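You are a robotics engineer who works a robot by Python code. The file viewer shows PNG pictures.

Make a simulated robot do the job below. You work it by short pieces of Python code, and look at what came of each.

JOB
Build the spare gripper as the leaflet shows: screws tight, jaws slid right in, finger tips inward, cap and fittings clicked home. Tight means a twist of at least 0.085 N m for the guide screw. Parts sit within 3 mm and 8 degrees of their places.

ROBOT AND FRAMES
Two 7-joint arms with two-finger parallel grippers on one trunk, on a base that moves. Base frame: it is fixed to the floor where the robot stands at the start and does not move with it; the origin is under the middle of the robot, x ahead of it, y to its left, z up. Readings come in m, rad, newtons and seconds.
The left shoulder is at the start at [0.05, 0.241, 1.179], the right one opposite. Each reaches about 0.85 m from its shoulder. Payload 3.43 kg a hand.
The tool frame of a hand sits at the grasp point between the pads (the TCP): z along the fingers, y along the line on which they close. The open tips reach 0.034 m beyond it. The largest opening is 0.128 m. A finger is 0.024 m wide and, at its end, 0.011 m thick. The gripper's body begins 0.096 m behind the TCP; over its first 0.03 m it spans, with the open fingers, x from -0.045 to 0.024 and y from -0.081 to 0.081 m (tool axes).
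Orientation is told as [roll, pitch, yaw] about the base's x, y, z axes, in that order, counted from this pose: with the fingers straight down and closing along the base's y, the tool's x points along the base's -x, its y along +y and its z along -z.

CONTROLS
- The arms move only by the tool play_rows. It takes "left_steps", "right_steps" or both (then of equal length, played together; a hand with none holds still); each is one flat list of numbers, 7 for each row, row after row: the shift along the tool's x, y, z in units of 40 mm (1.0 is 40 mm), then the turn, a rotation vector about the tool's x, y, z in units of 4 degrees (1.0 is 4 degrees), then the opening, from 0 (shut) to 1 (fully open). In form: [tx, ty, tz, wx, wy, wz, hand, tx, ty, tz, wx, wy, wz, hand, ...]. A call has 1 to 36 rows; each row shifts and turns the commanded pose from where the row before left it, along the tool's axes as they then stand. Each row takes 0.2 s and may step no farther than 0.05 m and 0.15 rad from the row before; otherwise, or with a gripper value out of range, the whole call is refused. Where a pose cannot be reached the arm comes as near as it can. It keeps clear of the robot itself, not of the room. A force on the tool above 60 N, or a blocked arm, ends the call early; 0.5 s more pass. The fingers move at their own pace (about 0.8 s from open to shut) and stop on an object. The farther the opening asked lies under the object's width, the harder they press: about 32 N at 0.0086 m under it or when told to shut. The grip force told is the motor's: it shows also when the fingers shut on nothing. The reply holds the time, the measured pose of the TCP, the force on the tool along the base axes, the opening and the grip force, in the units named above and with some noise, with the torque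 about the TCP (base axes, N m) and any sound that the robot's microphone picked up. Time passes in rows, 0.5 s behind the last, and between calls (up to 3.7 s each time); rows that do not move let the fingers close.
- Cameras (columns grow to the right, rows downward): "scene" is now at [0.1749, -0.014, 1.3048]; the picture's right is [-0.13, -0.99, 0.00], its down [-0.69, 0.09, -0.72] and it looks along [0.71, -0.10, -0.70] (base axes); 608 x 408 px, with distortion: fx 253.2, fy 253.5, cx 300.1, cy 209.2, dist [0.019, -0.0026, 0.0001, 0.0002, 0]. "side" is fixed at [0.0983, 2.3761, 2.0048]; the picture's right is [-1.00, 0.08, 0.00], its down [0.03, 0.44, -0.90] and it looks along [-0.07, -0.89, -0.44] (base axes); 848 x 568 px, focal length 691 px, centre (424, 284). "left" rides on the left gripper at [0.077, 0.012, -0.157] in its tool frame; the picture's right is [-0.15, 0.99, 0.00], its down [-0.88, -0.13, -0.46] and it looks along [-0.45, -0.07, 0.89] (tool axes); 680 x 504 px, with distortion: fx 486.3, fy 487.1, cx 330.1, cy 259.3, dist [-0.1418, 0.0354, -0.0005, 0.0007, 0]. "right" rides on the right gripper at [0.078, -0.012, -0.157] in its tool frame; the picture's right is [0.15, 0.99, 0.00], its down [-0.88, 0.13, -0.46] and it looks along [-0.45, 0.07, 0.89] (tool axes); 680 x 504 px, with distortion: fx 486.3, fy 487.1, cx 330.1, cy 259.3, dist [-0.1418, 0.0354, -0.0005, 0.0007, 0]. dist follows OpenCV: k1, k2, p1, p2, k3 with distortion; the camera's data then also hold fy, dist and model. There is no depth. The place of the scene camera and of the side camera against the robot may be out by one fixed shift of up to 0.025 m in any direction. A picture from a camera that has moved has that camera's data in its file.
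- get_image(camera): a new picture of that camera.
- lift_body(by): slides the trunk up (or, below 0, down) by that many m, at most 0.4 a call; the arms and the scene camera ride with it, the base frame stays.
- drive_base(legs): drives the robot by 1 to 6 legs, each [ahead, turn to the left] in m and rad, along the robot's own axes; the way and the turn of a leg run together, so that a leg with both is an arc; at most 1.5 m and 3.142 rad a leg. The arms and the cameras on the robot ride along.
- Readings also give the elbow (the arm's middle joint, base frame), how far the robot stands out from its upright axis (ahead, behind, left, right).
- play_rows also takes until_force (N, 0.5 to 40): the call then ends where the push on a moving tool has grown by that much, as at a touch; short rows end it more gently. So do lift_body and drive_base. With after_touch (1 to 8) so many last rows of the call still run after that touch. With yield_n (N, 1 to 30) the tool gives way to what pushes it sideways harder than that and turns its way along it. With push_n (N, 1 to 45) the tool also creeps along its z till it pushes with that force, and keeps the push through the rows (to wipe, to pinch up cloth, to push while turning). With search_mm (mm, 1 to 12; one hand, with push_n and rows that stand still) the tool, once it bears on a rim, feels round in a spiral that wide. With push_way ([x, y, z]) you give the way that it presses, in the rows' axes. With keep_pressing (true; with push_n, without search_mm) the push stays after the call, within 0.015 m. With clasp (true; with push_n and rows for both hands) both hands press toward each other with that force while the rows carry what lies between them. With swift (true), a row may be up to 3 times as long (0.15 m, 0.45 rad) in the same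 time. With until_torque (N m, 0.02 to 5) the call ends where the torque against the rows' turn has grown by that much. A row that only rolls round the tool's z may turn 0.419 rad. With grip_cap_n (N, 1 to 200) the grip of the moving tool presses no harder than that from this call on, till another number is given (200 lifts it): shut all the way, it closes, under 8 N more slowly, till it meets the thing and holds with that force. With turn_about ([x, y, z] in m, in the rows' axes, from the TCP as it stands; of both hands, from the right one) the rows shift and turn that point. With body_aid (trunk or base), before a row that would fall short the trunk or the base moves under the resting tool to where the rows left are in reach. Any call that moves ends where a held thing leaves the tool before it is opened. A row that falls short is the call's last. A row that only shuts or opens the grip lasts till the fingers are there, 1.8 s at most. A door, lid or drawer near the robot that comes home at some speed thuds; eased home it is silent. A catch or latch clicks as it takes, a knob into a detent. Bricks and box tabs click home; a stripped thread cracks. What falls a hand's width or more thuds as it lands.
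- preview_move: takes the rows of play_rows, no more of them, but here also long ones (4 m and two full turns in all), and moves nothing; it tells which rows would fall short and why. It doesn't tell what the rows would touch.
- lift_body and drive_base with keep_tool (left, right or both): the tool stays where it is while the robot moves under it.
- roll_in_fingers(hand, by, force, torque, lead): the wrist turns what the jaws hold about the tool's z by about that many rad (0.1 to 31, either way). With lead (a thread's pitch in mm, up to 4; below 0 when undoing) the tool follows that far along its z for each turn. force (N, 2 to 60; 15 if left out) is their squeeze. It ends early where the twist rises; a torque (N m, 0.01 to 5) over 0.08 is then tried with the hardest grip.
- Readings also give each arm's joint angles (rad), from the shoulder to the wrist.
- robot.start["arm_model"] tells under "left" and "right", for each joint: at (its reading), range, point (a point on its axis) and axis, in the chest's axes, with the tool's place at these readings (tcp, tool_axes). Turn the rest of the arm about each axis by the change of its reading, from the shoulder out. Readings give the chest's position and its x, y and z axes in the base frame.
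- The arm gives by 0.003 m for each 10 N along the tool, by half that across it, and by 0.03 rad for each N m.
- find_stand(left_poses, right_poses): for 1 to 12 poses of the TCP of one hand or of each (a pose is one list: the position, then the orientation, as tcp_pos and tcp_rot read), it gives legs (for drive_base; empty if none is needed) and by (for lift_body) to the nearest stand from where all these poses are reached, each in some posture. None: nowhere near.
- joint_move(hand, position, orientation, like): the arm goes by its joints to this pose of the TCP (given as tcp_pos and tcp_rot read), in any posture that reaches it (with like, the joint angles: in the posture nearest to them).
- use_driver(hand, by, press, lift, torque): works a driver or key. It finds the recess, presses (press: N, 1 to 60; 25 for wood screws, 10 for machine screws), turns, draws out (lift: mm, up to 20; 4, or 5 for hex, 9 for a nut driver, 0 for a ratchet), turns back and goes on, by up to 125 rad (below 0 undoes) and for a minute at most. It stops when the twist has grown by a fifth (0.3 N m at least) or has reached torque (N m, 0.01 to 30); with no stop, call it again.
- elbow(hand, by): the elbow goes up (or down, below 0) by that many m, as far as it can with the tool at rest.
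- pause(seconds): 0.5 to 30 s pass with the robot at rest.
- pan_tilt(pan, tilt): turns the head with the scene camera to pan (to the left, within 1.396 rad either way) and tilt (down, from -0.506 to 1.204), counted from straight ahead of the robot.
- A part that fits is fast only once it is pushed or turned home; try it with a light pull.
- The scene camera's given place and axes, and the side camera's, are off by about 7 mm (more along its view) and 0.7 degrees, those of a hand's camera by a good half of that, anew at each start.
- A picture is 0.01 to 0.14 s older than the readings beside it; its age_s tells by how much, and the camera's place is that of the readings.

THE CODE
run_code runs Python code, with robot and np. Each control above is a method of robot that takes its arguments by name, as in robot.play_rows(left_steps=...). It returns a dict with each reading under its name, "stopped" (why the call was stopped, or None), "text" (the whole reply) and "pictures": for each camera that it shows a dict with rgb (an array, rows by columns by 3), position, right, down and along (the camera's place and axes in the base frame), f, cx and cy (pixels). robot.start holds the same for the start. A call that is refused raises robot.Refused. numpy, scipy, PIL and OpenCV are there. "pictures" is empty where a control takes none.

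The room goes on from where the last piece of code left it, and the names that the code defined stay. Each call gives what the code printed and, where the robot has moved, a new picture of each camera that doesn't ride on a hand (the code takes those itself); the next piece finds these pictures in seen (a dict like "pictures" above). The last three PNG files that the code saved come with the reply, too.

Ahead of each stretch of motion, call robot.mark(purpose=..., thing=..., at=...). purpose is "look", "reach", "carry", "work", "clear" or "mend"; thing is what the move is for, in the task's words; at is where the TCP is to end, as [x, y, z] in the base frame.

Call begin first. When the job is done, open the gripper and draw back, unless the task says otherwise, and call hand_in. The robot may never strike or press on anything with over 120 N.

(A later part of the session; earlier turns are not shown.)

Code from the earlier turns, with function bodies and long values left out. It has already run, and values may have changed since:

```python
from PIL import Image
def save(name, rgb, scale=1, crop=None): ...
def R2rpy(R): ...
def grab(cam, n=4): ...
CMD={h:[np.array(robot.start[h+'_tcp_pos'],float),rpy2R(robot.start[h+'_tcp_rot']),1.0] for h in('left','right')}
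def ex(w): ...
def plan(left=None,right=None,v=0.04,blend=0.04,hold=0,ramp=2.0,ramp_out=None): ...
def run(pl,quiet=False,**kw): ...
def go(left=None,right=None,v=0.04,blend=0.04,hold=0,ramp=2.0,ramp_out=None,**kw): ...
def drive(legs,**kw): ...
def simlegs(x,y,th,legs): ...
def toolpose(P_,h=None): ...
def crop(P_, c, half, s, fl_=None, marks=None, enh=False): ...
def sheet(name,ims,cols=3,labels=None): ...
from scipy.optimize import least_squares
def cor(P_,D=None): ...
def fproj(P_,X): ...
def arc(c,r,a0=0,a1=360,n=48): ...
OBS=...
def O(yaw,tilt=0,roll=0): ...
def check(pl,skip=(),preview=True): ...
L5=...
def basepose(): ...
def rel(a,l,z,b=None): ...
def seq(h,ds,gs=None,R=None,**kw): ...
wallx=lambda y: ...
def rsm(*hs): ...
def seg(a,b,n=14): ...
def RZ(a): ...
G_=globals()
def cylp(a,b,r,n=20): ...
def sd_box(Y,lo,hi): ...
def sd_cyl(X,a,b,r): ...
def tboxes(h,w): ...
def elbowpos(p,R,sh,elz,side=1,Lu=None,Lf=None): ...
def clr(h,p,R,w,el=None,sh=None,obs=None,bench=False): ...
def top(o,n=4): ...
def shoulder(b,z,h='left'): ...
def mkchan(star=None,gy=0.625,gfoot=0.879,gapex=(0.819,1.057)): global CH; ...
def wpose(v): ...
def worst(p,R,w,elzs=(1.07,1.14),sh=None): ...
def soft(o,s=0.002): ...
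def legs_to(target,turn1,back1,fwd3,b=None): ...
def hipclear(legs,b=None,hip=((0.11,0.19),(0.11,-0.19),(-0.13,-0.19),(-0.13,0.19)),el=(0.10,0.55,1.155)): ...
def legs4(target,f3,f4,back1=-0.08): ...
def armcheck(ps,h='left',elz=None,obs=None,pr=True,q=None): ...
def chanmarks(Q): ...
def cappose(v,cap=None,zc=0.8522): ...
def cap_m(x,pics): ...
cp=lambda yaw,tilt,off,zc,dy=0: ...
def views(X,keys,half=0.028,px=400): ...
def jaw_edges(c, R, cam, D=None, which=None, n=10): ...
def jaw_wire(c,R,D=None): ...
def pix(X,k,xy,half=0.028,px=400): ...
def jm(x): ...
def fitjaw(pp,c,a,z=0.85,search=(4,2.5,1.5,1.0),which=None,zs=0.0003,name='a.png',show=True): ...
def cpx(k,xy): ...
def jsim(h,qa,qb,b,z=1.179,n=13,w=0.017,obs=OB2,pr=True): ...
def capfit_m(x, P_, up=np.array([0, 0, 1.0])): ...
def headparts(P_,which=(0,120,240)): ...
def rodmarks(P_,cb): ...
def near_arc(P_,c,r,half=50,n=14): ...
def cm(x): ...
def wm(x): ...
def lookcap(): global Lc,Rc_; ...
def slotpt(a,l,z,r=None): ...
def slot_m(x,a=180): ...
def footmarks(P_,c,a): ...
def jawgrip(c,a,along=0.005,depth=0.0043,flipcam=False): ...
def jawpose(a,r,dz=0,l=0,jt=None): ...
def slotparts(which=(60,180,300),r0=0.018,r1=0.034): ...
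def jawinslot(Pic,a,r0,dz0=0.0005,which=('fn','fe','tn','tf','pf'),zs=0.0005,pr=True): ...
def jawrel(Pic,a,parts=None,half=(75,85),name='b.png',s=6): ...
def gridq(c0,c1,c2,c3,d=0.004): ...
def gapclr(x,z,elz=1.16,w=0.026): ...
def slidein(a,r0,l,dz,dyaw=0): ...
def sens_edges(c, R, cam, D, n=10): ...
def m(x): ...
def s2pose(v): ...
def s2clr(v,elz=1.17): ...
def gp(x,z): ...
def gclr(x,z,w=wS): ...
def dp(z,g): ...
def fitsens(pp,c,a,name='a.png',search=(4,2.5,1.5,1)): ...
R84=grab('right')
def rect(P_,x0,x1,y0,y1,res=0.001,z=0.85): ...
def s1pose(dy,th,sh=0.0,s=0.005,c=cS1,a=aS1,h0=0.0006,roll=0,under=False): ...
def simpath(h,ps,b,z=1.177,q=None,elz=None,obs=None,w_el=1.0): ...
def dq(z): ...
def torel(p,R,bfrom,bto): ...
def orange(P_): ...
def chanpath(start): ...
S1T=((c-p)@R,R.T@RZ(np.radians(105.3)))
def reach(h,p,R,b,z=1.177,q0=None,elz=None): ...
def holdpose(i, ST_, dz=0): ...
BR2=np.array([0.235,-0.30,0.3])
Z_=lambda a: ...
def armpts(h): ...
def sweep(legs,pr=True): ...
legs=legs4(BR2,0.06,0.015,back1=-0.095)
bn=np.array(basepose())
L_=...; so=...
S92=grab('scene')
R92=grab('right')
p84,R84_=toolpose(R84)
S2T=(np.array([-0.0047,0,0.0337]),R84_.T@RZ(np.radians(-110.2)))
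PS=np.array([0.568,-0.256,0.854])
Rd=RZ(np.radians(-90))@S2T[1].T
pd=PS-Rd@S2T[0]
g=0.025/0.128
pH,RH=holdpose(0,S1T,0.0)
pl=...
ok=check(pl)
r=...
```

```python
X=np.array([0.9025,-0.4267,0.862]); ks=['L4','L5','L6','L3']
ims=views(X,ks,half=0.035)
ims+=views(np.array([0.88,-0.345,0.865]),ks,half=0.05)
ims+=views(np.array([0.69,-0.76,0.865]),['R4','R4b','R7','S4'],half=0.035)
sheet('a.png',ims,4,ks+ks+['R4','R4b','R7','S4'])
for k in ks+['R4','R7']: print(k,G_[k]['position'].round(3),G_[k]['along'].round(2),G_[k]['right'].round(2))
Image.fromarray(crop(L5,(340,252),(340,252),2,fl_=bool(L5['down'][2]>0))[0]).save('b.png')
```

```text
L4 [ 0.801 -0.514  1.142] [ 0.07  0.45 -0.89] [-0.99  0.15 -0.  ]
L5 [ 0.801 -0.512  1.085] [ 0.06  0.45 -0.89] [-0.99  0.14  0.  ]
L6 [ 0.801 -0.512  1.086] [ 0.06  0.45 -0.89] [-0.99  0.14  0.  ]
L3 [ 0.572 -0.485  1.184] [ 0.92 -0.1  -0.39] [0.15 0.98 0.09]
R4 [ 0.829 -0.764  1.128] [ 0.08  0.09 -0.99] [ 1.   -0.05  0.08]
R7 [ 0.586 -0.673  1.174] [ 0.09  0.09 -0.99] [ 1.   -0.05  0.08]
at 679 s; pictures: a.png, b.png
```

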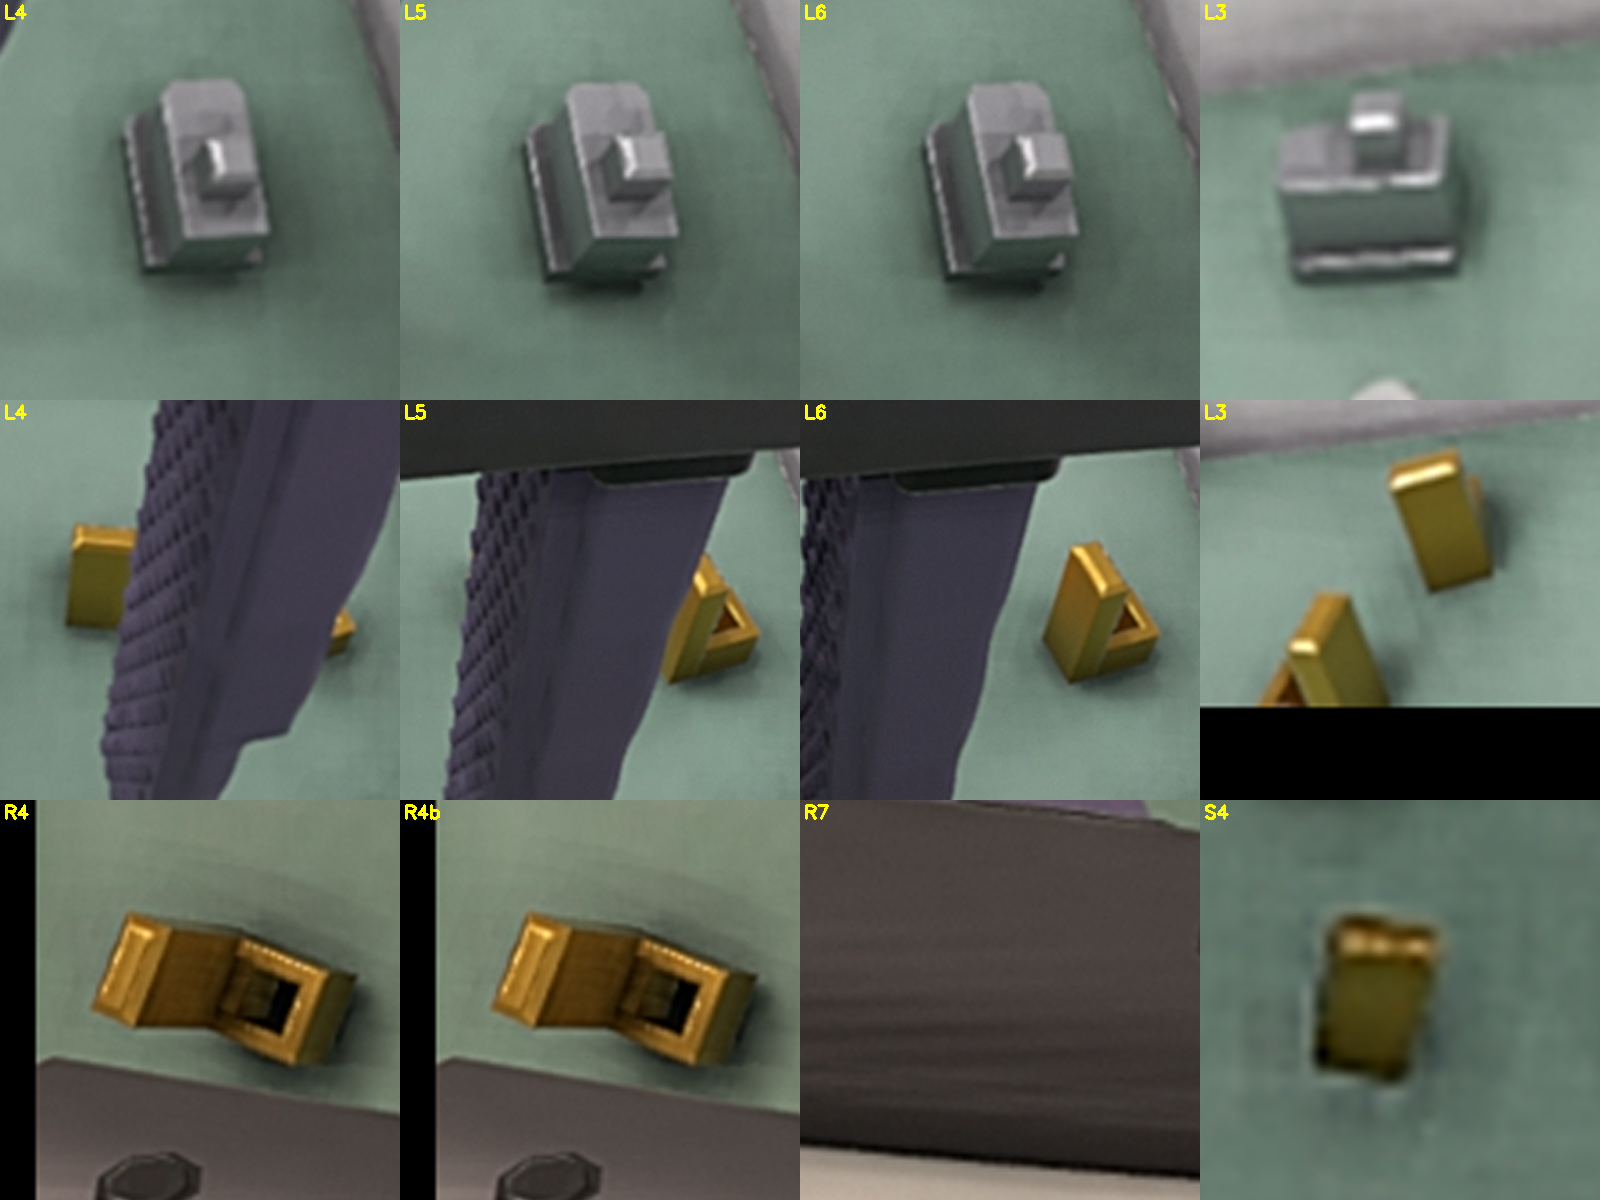

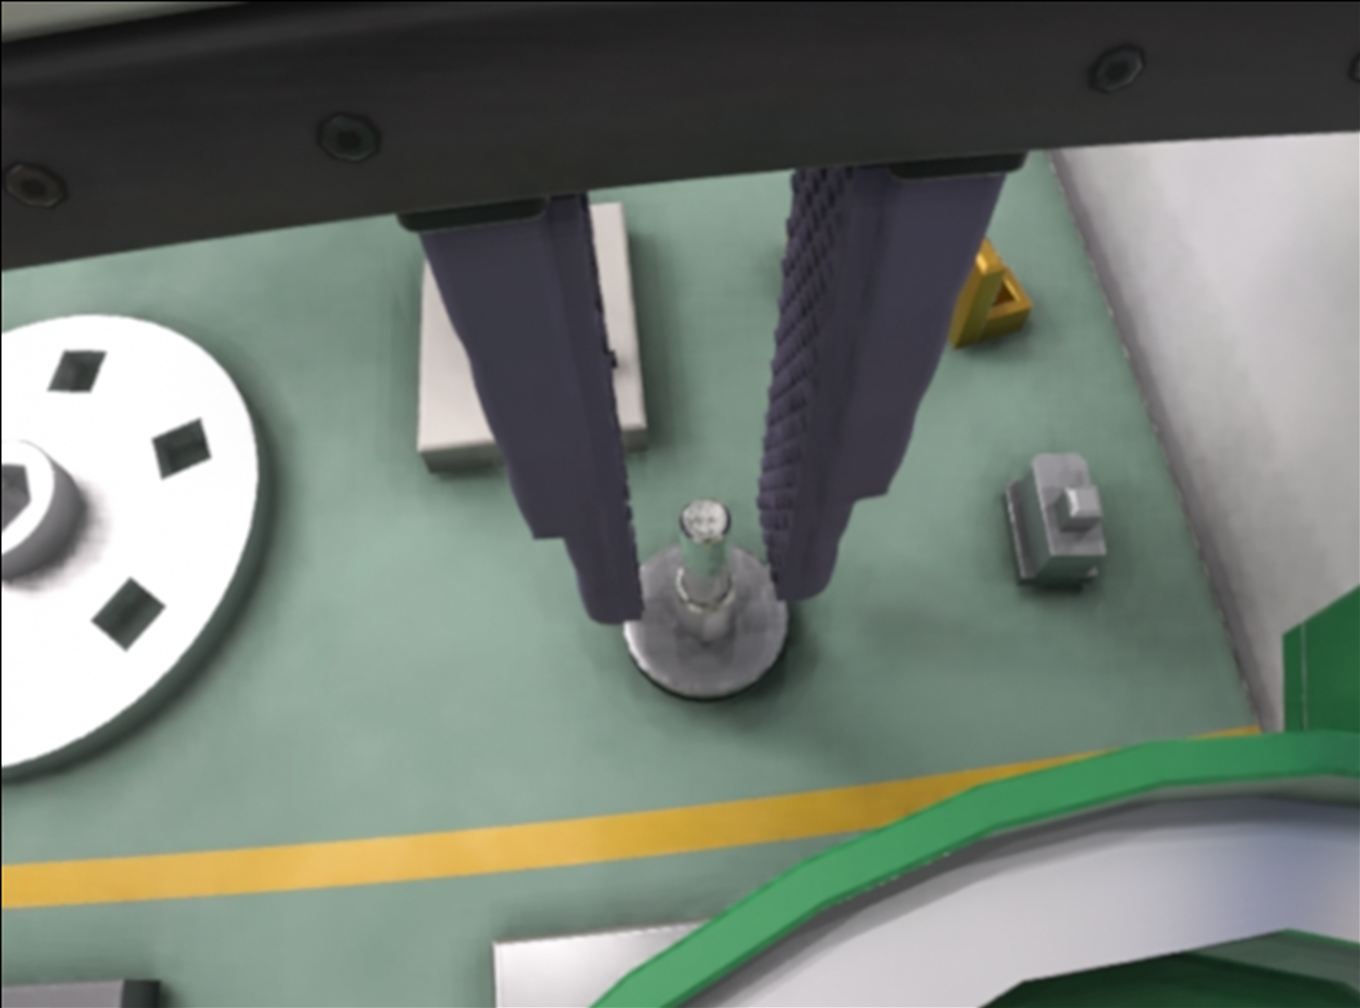

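```python
outs=[]
for k in('L4','L5','L6'):
    outs.append(fitjaw([cor(G_[k])],[0.9025,-0.4267],-88,which=('fn','fe','tn','tf','to','ti','pf','pe'),search=(4,2.5,1.5,1),name='a.png' if k=='L5' else 'c.png',show=k=='L5'))
cJR=np.mean([o[0] for o in outs],0); aJR=np.mean([o[1] for o in outs]); print(cJR,aJR,wallx(cJR[1]))
Q=cor(L5); marks=[fproj(Q,seg((wallx(-0.5),-0.5,0.85),(wallx(-0.25),-0.25,0.85),20))]
ims=[crop(L5,(340,252),(340,252),1.2,fl_=True,marks=marks)[0]]
Q=cor(R92); marks=[fproj(Q,seg((wallx(-0.55),-0.55,0.85),(wallx(-0.25),-0.25,0.85),20))]+[fproj(Q,x) for x in OBS['blueclip'][::6]]+[fproj(Q,arc(np.array([0.837,-0.583,1.022]),0.079))]
marks=[m_ for m_ in marks if m_.min()>-1000]
ims.append(crop(R92,(340,252),(340,252),1.2,marks=marks)[0]); sheet('b.png',ims,2)
RB={k:OBS[k] for k in('bowl','blueclip','orange','samplebase','label','keyblock','leaflet','fingB','fingC','chute','post','redclip','bowl2')}
for sh_ in(0.02,0.025,0.03):
    p,R=jawgrip(cJR,aJR,along=0.003,depth=0.0193-0.0075); p=p-R[:,1]*sh_; print(sh_,p.round(4),top(clr('right',p,R,0.014+2*sh_+0.009,np.array([0.65,-0.6,1.12]),np.array([0.357,-0.513,1.178]),obs=RB),5))
```

```text
fit [0.90369, -0.42519, 0.85006, -0.16677] sd(mm) [0.13 0.19 0.31 1.  ] n 44 med px 0.23
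jaw [ 0.9037 -0.4252  0.8501] -95.6
fit [0.90443, -0.42633, 0.84995, -0.16648] sd(mm) [0.16 0.18 0.3  1.13] n 38 med px 0.3
jaw [ 0.9044 -0.4263  0.85  ] -95.4
fit [0.90438, -0.42605, 0.85005, -0.16594] sd(mm) [0.17 0.15 0.31 1.22] n 37 med px 0.4
jaw [ 0.9044 -0.426   0.8501] -95.1
[ 0.9042 -0.4259  0.85  ] -95.33844441714491 0.9468951978728499
0.02 [ 0.884  -0.427   0.8915] [('body/wall', 1.3), ('fin+/wall', 12.7), ('wrist/wall', 15.7), ('tip+/wall', 18.6), ('motor/blueclip', 22.2)]
0.025 [ 0.879  -0.4265  0.8915] [('body/wall', 6.3), ('fin+/wall', 12.7), ('tip+/wall', 18.6), ('wrist/wall', 20.6), ('motor/blueclip', 22.2)]
0.03 [ 0.874  -0.4261  0.8915] [('body/wall', 11.3), ('fin+/wall', 12.7), ('tip+/wall', 18.6), ('motor/blueclip', 22.2), ('tip-/keyblock', 22.5)]
at 679 s; pictures: a.png, b.png
```

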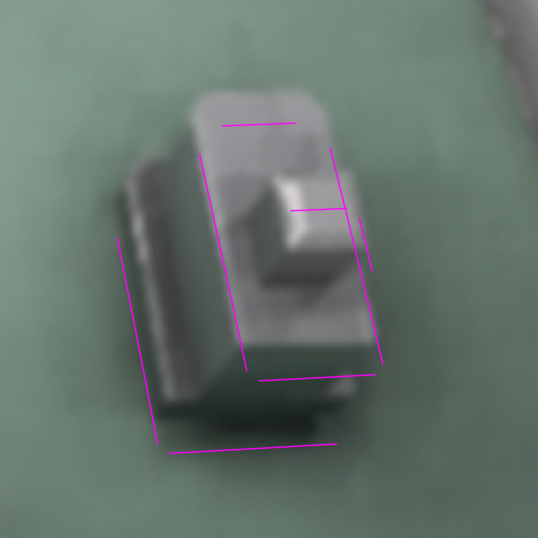

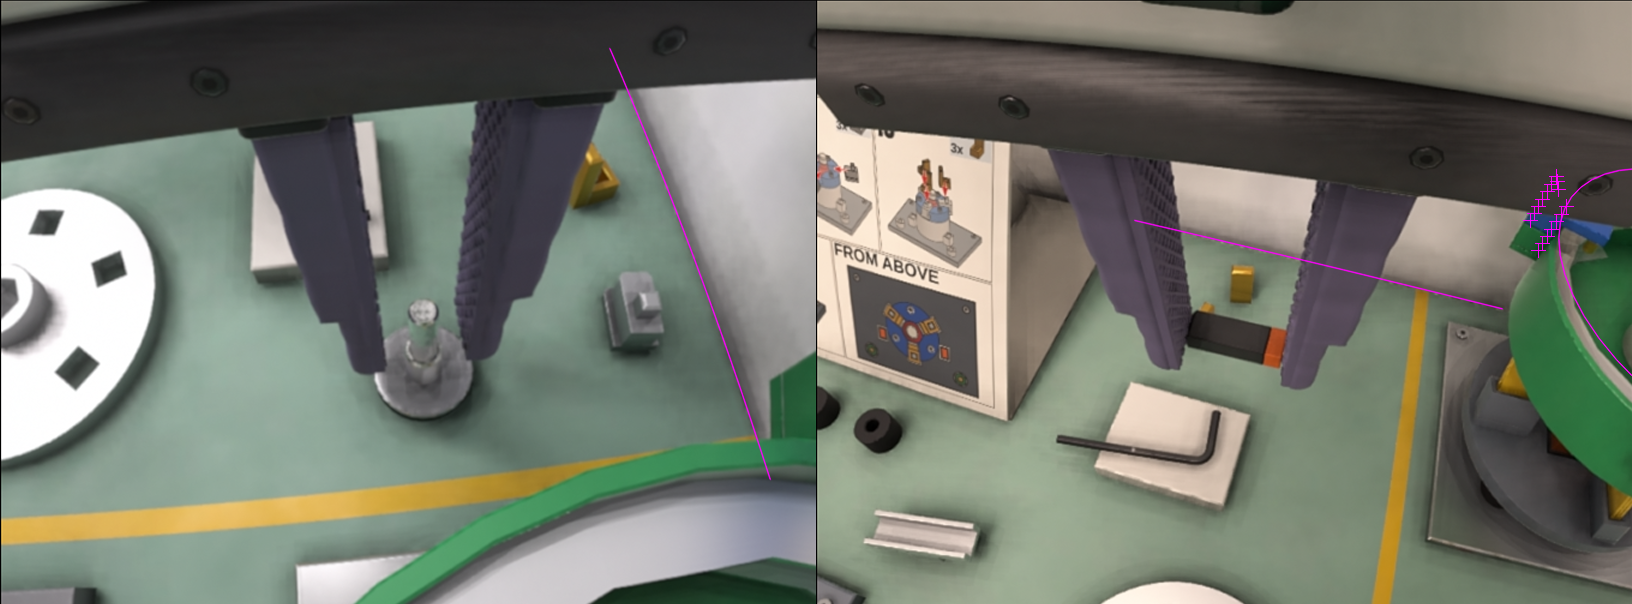

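```python
outs=[fitjaw([cor(G_[k])],[0.905,-0.4218],-95.3,which=('fn','fe','tn','tf','to','ti','pf','pe'),search=(2.5,1.5,1),name='c.png',show=k=='L5') for k in('L4','L5','L6')]
cJR=np.mean([o[0] for o in outs],0); aJR=np.mean([o[1] for o in outs]); print(cJR,aJR)
RB['tab']=cylp(np.array([0.875,-0.497,0.99]),np.array([0.875,-0.497,1.03]),0.013)
SH=0.030; wJ=0.014+2*SH+0.010; gJ=wJ/0.128
pJ,RJ=jawgrip(cJR,aJR,along=0.003,depth=0.0193-0.008); pJ=pJ-RJ[:,1]*SH
p0=CMD['right'][0].copy(); R0_=CMD['right'][1].copy(); g1=0.045/0.128
q0=p0+[0,0,-0.004]
sv=CMD['right']; CMD['right']=[q0,R0_,g1]
pl=plan(right=[(q0+[0,0,0.035],R0_,g1),(np.array([0.68,-0.33,0.97]),O(-45,-4),0.06/0.128),(np.array([0.80,-0.405,0.965]),O(-90),gJ),(pJ+[-0.004,0,0.05],RJ,gJ),(pJ+[0,0,0.028],RJ,gJ)],v=0.04,blend=0.03,hold=1)
CMD['right']=sv
o=armcheck(pl['right']+[(pJ,RJ,gJ)],'right',obs=RB,pr=False,elz=1.15)
print([x[3][0] for x in o]); print(o[-1])
ok=check(pl)
if ok and min(x[3][0][1] for x in o)>9:
    robot.mark(purpose='carry',thing='sensor',at=q0.tolist())
    r=seq('right',[[0,0,-0.001*k] for k in(1,2,3,3.6,4.2,4.8,5.4)],until_force=2)
    CMD['right'][1]=R0_; CMD['right'][0][:2]=p0[:2]
```

```text
fit [0.90395, -0.42197, 0.85022, -0.16697] sd(mm) [0.21 0.2  0.57 0.81] n 67 med px 0.12
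jaw [ 0.904  -0.422   0.8502] -95.7
fit [0.90418, -0.4234, 0.85151, -0.16876] sd(mm) [0.33 0.27 0.67 0.72] n 61 med px 0.14
jaw [ 0.9042 -0.4234  0.8515] -96.7
fit [0.90414, -0.42343, 0.8516, -0.16748] sd(mm) [0.35 0.29 0.72 0.76] n 63 med px 0.24
jaw [ 0.9041 -0.4234  0.8516] -96.0
[ 0.9041 -0.4229  0.8511] -96.10721822432747
[('elbow/orange', 73.5), ('elbow/orange', 72.8), ('elbow/orange', 71.3), ('elbow/orange', 72.3), ('elbow/orange', 75.3), ('elbow/orange', 79.7), ('elbow/orange', 84.7), ('elbow/orange', 89.9), ('elbow/orange', 95.7), ('tip+/keyblock', 65.1), ('tip+/keyblock', 63.8), ('tip+/keyblock', 63.1), ('tip+/fingB', 57.3), ('tip+/fingB', 56.3), ('motor/tab', 51.0), ('motor/tab', 23.9), ('body/wall', 13.0), ('body/wall', 11.2), ('body/wall', 11.2), ('body/wall', 11.2)]
(19, 0.0, [0.647, -0.619, 1.15], [('body/wall', 11.2), ('fin+/wall', 12.2), ('motor/tab', 15.8)], [1.45, 0.73, -1.52, 1.2, -1.64, 1.51, -0.68])
right 19 rows; min clearance [(2.1, 'jawR', 4, 17), (2.1, 'jawR', 4, 18), (9.1, 'wall', 0, 16)]
every row is in reach
right pos [ 0.5592 -0.2556  0.8861] rpy [-0.3 -9.8  5.4] err mm [1.6 1.2 1.1] F [-0.4, 0.2, 0.0] T [-0.02, 0.02, 0.0] w 0.035 gf 30.1
  t 680.8 stopped: None | base [0.2348, -0.2984, 0.318] chest z 1.1792 ["right joints allow a turn about the tool's z of: [4.189, -1.92]", 'stops so far: 3']
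at 681 s; pictures: scene, side, c.png
```

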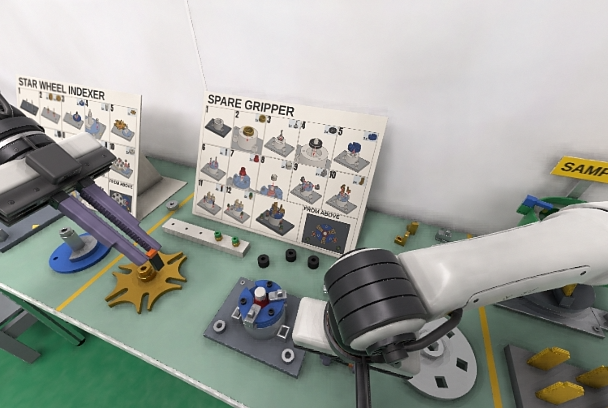

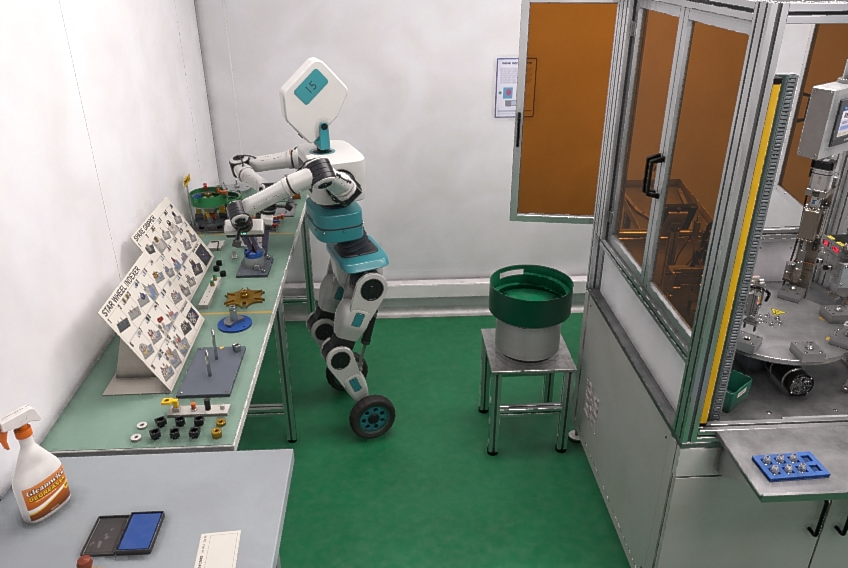

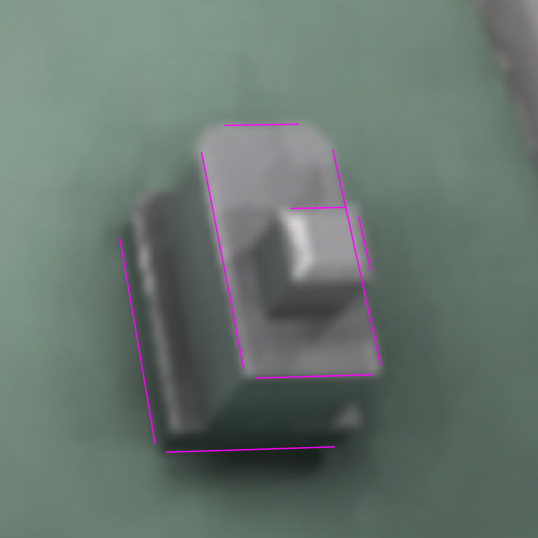

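```python
q0=CMD['right'][0].copy()
cJR[2]=0.85; cJR[:2]=[0.9043,-0.4222]
pJ,RJ=jawgrip(cJR,aJR,along=0.003,depth=0.0193-0.008); pJ=pJ-RJ[:,1]*SH
rel_=[(q0,R0_,0.04/0.128),(q0,R0_,g1),(q0,R0_,g1)]
sv=CMD['right']; CMD['right']=list(rel_[-1])
pl=plan(right=[(q0+[0,0,0.04],R0_,g1),(np.array([0.68,-0.33,0.97]),O(-45,-4),0.06/0.128),(np.array([0.80,-0.405,0.965]),O(-90),gJ),(pJ+[-0.005,0,0.055],RJ,gJ),(pJ+[-0.001,0,0.033],RJ,gJ)],v=0.04,blend=0.03,hold=1)
CMD['right']=sv
robot.mark(purpose='clear',thing='sensor',at=(q0+[0,0,0.03]).tolist())
r=run({'right':rel_+pl['right'][:2]},quiet=True)
R94=grab('right',3)
robot.mark(purpose='reach',thing='jaw',at=pJ.tolist())
r=run({'right':pl['right'][2:]}); print(r['right_joint angles'],r['right_elbow'])
R95=grab('right')
cS2n,aS2n=fitsens([cor(R94)],PS,-90,name='c.png')
c,a=fitjaw([cor(R95)],cJR,aJR,which=('fn','fe','tn','tf','to','ti','pf','pe'),search=(4,2.5,1.5,1),name='b.png')
Q=cor(R95); marks=[fproj(Q,seg((wallx(-0.5),-0.5,0.85),(wallx(-0.25),-0.25,0.85),20))]
Image.fromarray(crop(R95,(340,252),(340,252),2,marks=marks)[0]).save('a.png'); print(toolpose(R95)[0],CMD['right'][0])
```

```text
right pos [ 0.8733 -0.4218  0.9264] rpy [ -0.1  -0.1 -96.1] err mm [0.1 0.2 1.4] F [0.1, 0.5, -0.3] T [-0.02, 0.02, -0.01] w 0.0845 gf 0.0
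  t 686.6 stopped: None | base [0.2348, -0.2985, 0.318] chest z 1.1778 ["right joints allow a turn about the tool's z of: [3.665, -2.269]", 'stops so far: 3']
[1.489, 0.737, -1.48, 1.215, -1.641, 1.583, -0.674] [0.6503, -0.6241, 1.1596]
fit [0.56698, -0.2566, -0.15705] sd(mm) [0.06 0.06 0.58] n 46 med px 0.13
sensor [ 0.567  -0.2566  0.854 ] -90.0
fit [0.90498, -0.42098, 0.85021, -0.16768] sd(mm) [0.11 0.25 0.59 1.1 ] n 41 med px 0.28
jaw [ 0.905  -0.421   0.8502] -96.1
[ 0.8723 -0.4236  0.9264] [ 0.8732 -0.422   0.925 ]
at 687 s; pictures: scene, side, c.png, b.png, a.png
```

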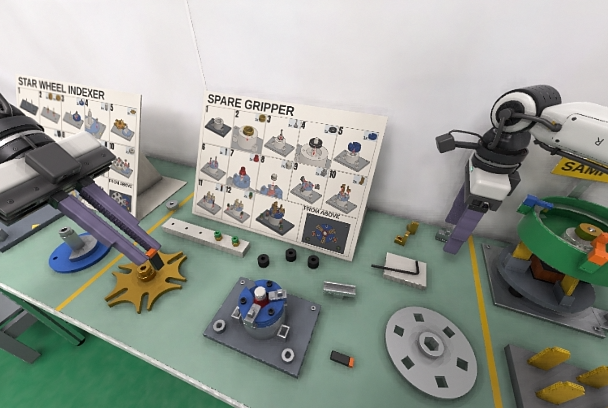

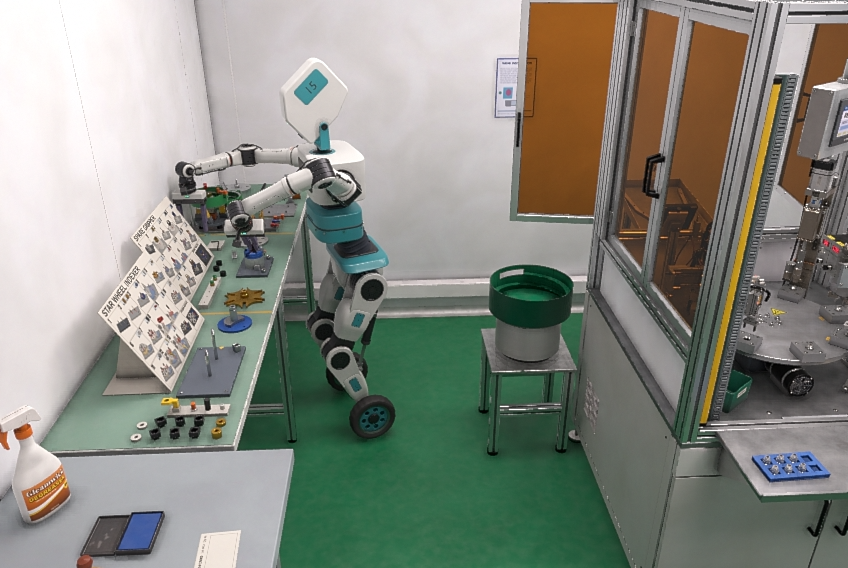

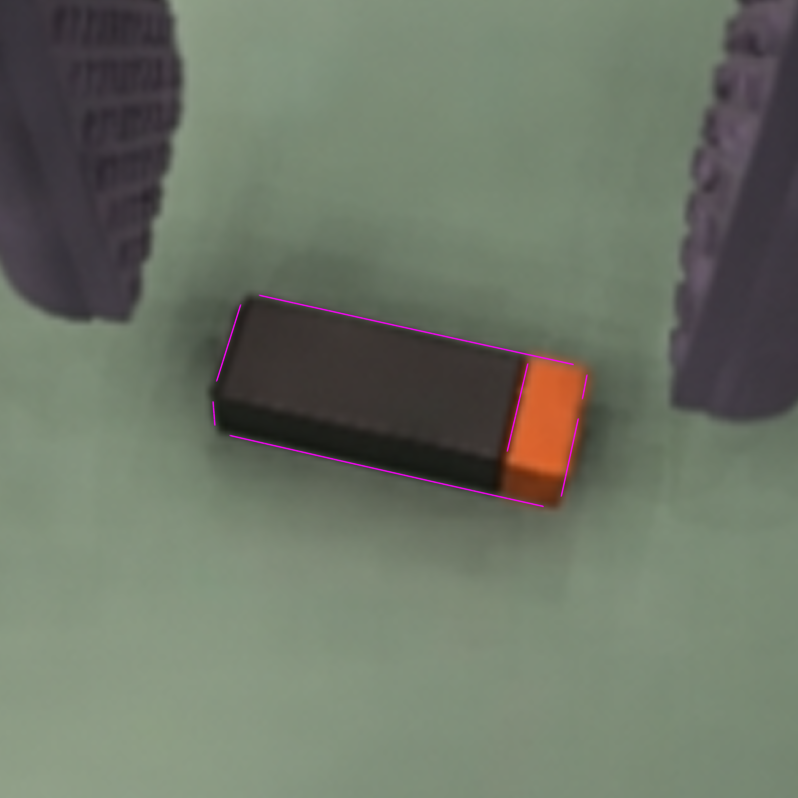

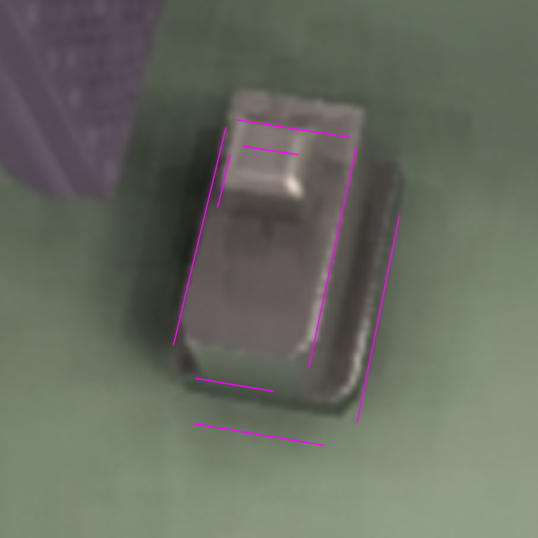

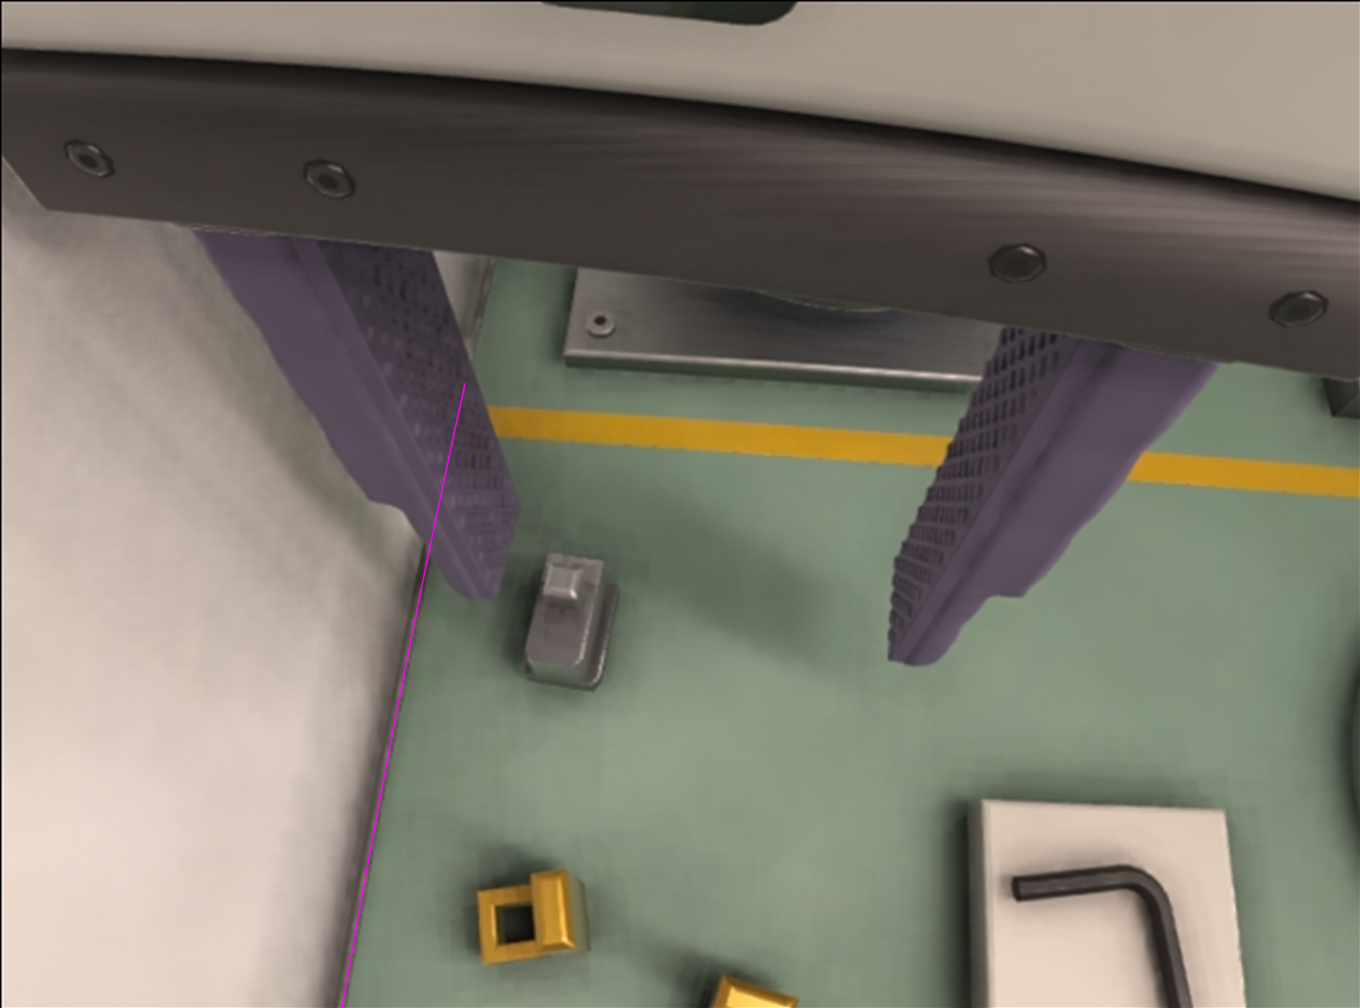

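```python
c,a=fitjaw([cor(R95)],[0.9045,-0.4244],-96,which=('fn','fe','tn','tf','to','ti','pf','pe'),search=(2.5,1.5,1),name='b.png')
off=CMD['right'][0]-toolpose(R95)[0]; c[2]=0.85
pJ,RJ=jawgrip(c,a,along=0.003,depth=0.0193-0.0085); pJ=pJ-RJ[:,1]*SH
print(top(clr('right',pJ,RJ,wJ,np.array([0.65,-0.62,1.15]),np.array([0.357,-0.513,1.178]),obs=RB),4)); pJ=pJ+[off[0],off[1],-0.001]
if abs(c[1]+0.4244)<0.0015 and abs(a+96)<2.5:
    r=go(right=[(pJ+[0,0,0.012],RJ,gJ),(pJ,RJ,gJ)],v=0.012,blend=0.005,hold=1,until_force=4)
    R96=grab('right')
    c,a=fitjaw([cor(R96)],c,a,which=('fn','fe','tn','tf','to','ti','pf','pe'),search=(2.5,1.5,1),name='b.png')
    p,R=toolpose(R96); print('jaw in tool',((c-p)@R).round(4),p.round(4))
    Image.fromarray(crop(R96,(340,252),(340,252),2)[0]).save('a.png')
```

```text
fit [0.90441, -0.42375, 0.85192, -0.16754] sd(mm) [0.13 0.25 0.73 0.71] n 54 med px 0.18
jaw [ 0.9044 -0.4238  0.8519] -96.0
[('body/wall', 10.9), ('fin+/wall', 11.9), ('motor/tab', 15.0), ('tip+/wall', 17.9)]
right pos [ 0.8757 -0.4208  0.8923] rpy [ -0.1  -0.1 -96.1] err mm [0.6 1.2 0.8] F [-0.2, 0.4, 0.7] T [0.01, -0.01, -0.02] w 0.0845 gf 0.1
  t 688.5 stopped: None | base [0.2348, -0.2984, 0.318] chest z 1.1778 ["right joints allow a turn about the tool's z of: [3.665, -2.269]", 'stops so far: 3']
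fit [0.90446, -0.42279, 0.85067, -0.16817] sd(mm) [0.09 0.19 0.46 0.51] n 59 med px 0.15
jaw [ 0.9045 -0.4228  0.8507] -96.4
jaw in tool [0.0022 0.0283 0.0412] [ 0.876  -0.422   0.8919]
at 689 s; pictures: scene, side, b.png, a.png
```

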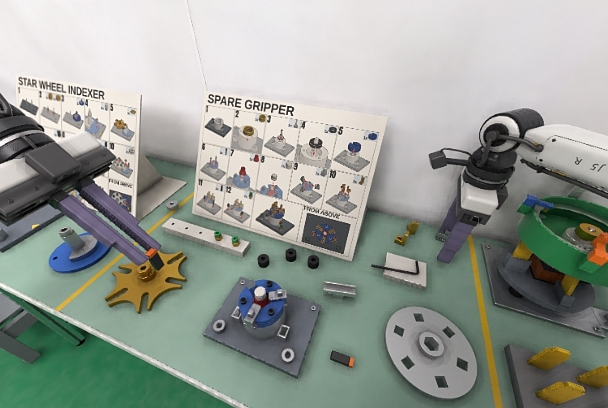

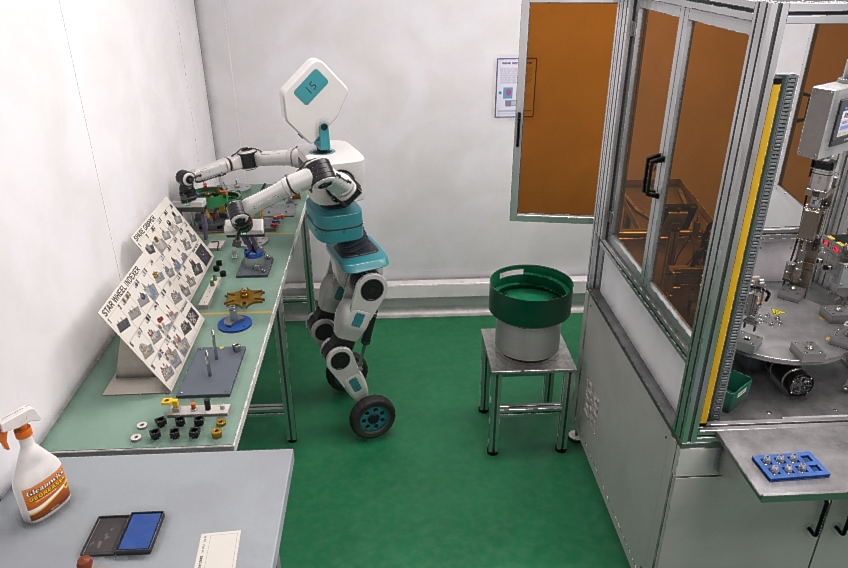

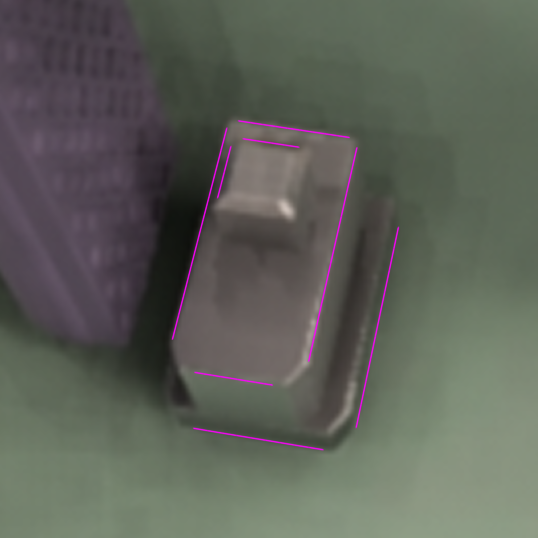

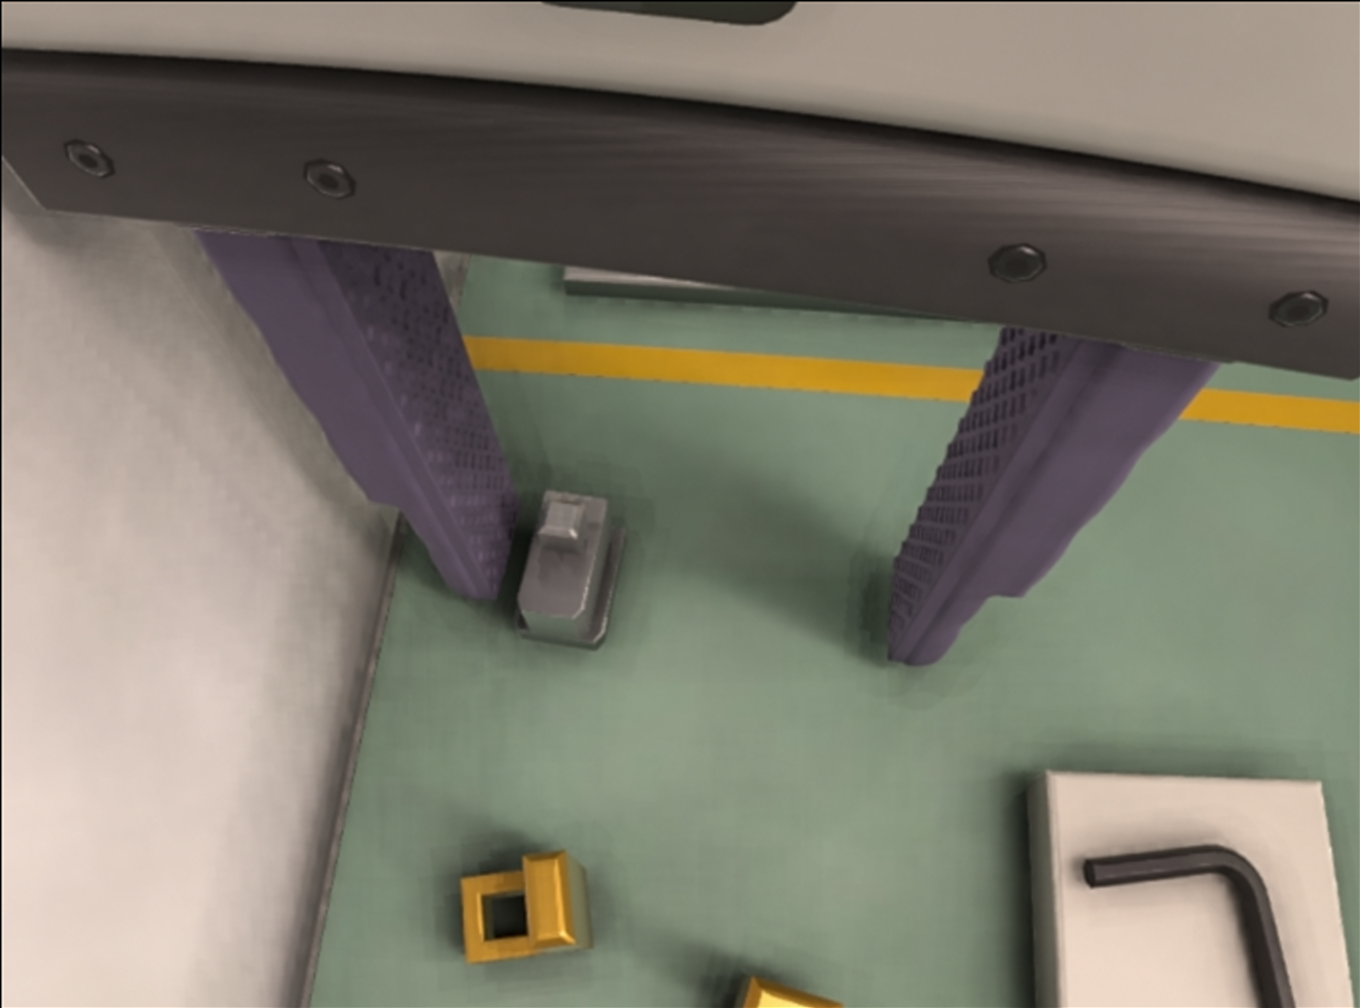

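```python
ws_=[0.078,0.071,0.064,0.056,0.048,0.040,0.032,0.025,0.020,0.0165,0.0165]
dl=RJ[:,1]*0.001+RJ[:,0]*(-0.0005)
ds=[[0,0,0]]*len(ws_)+[dl+[0,0,0.003],dl+[0,0,0.0074],dl+[0,0,0.0074],dl+[0,0,0.0074],dl+[0,0,0.0074],dl+[0,0,0.0074]]
gs=[w/0.128 for w in ws_]+[0.0165/0.128]*3+[0,0,0]
robot.mark(purpose='reach',thing='jaw',at=(CMD['right'][0]+ds[-1]).tolist())
r=seq('right',ds[:-3],gs=gs[:-3])
R97=grab('right',3); p,R=toolpose(R97)
c,a=fitjaw([cor(R97)],p+R@[0.0027,0,0.049],-96,which=('fn','fe','tf','to','ti','pf','pe'),search=(3,1.5,1),name='a.png')
print('jaw in tool',((c-p)@R).round(4),p.round(4))
```

```text
right pos [ 0.8789 -0.4207  0.8998] rpy [ -0.1  -0.1 -96.1] err mm [2.8 1.9 0.9] F [0.7, -0.1, 0.0] T [0.0, 0.02, 0.02] w 0.0161 gf 0.1
  t 691.9 stopped: None | base [0.2348, -0.2984, 0.318] chest z 1.1778 ["right joints allow a turn about the tool's z of: [3.665, -2.269]", 'stops so far: 3']
fit [0.87812, -0.42111, 0.85001, -0.16735] sd(mm) [0.15 0.11 0.27 1.16] n 32 med px 0.13
jaw [ 0.8781 -0.4211  0.85  ] -95.9
jaw in tool [0.0014 0.0002 0.0505] [ 0.8776 -0.4225  0.9005]
at 692 s; pictures: scene, side, a.png
```

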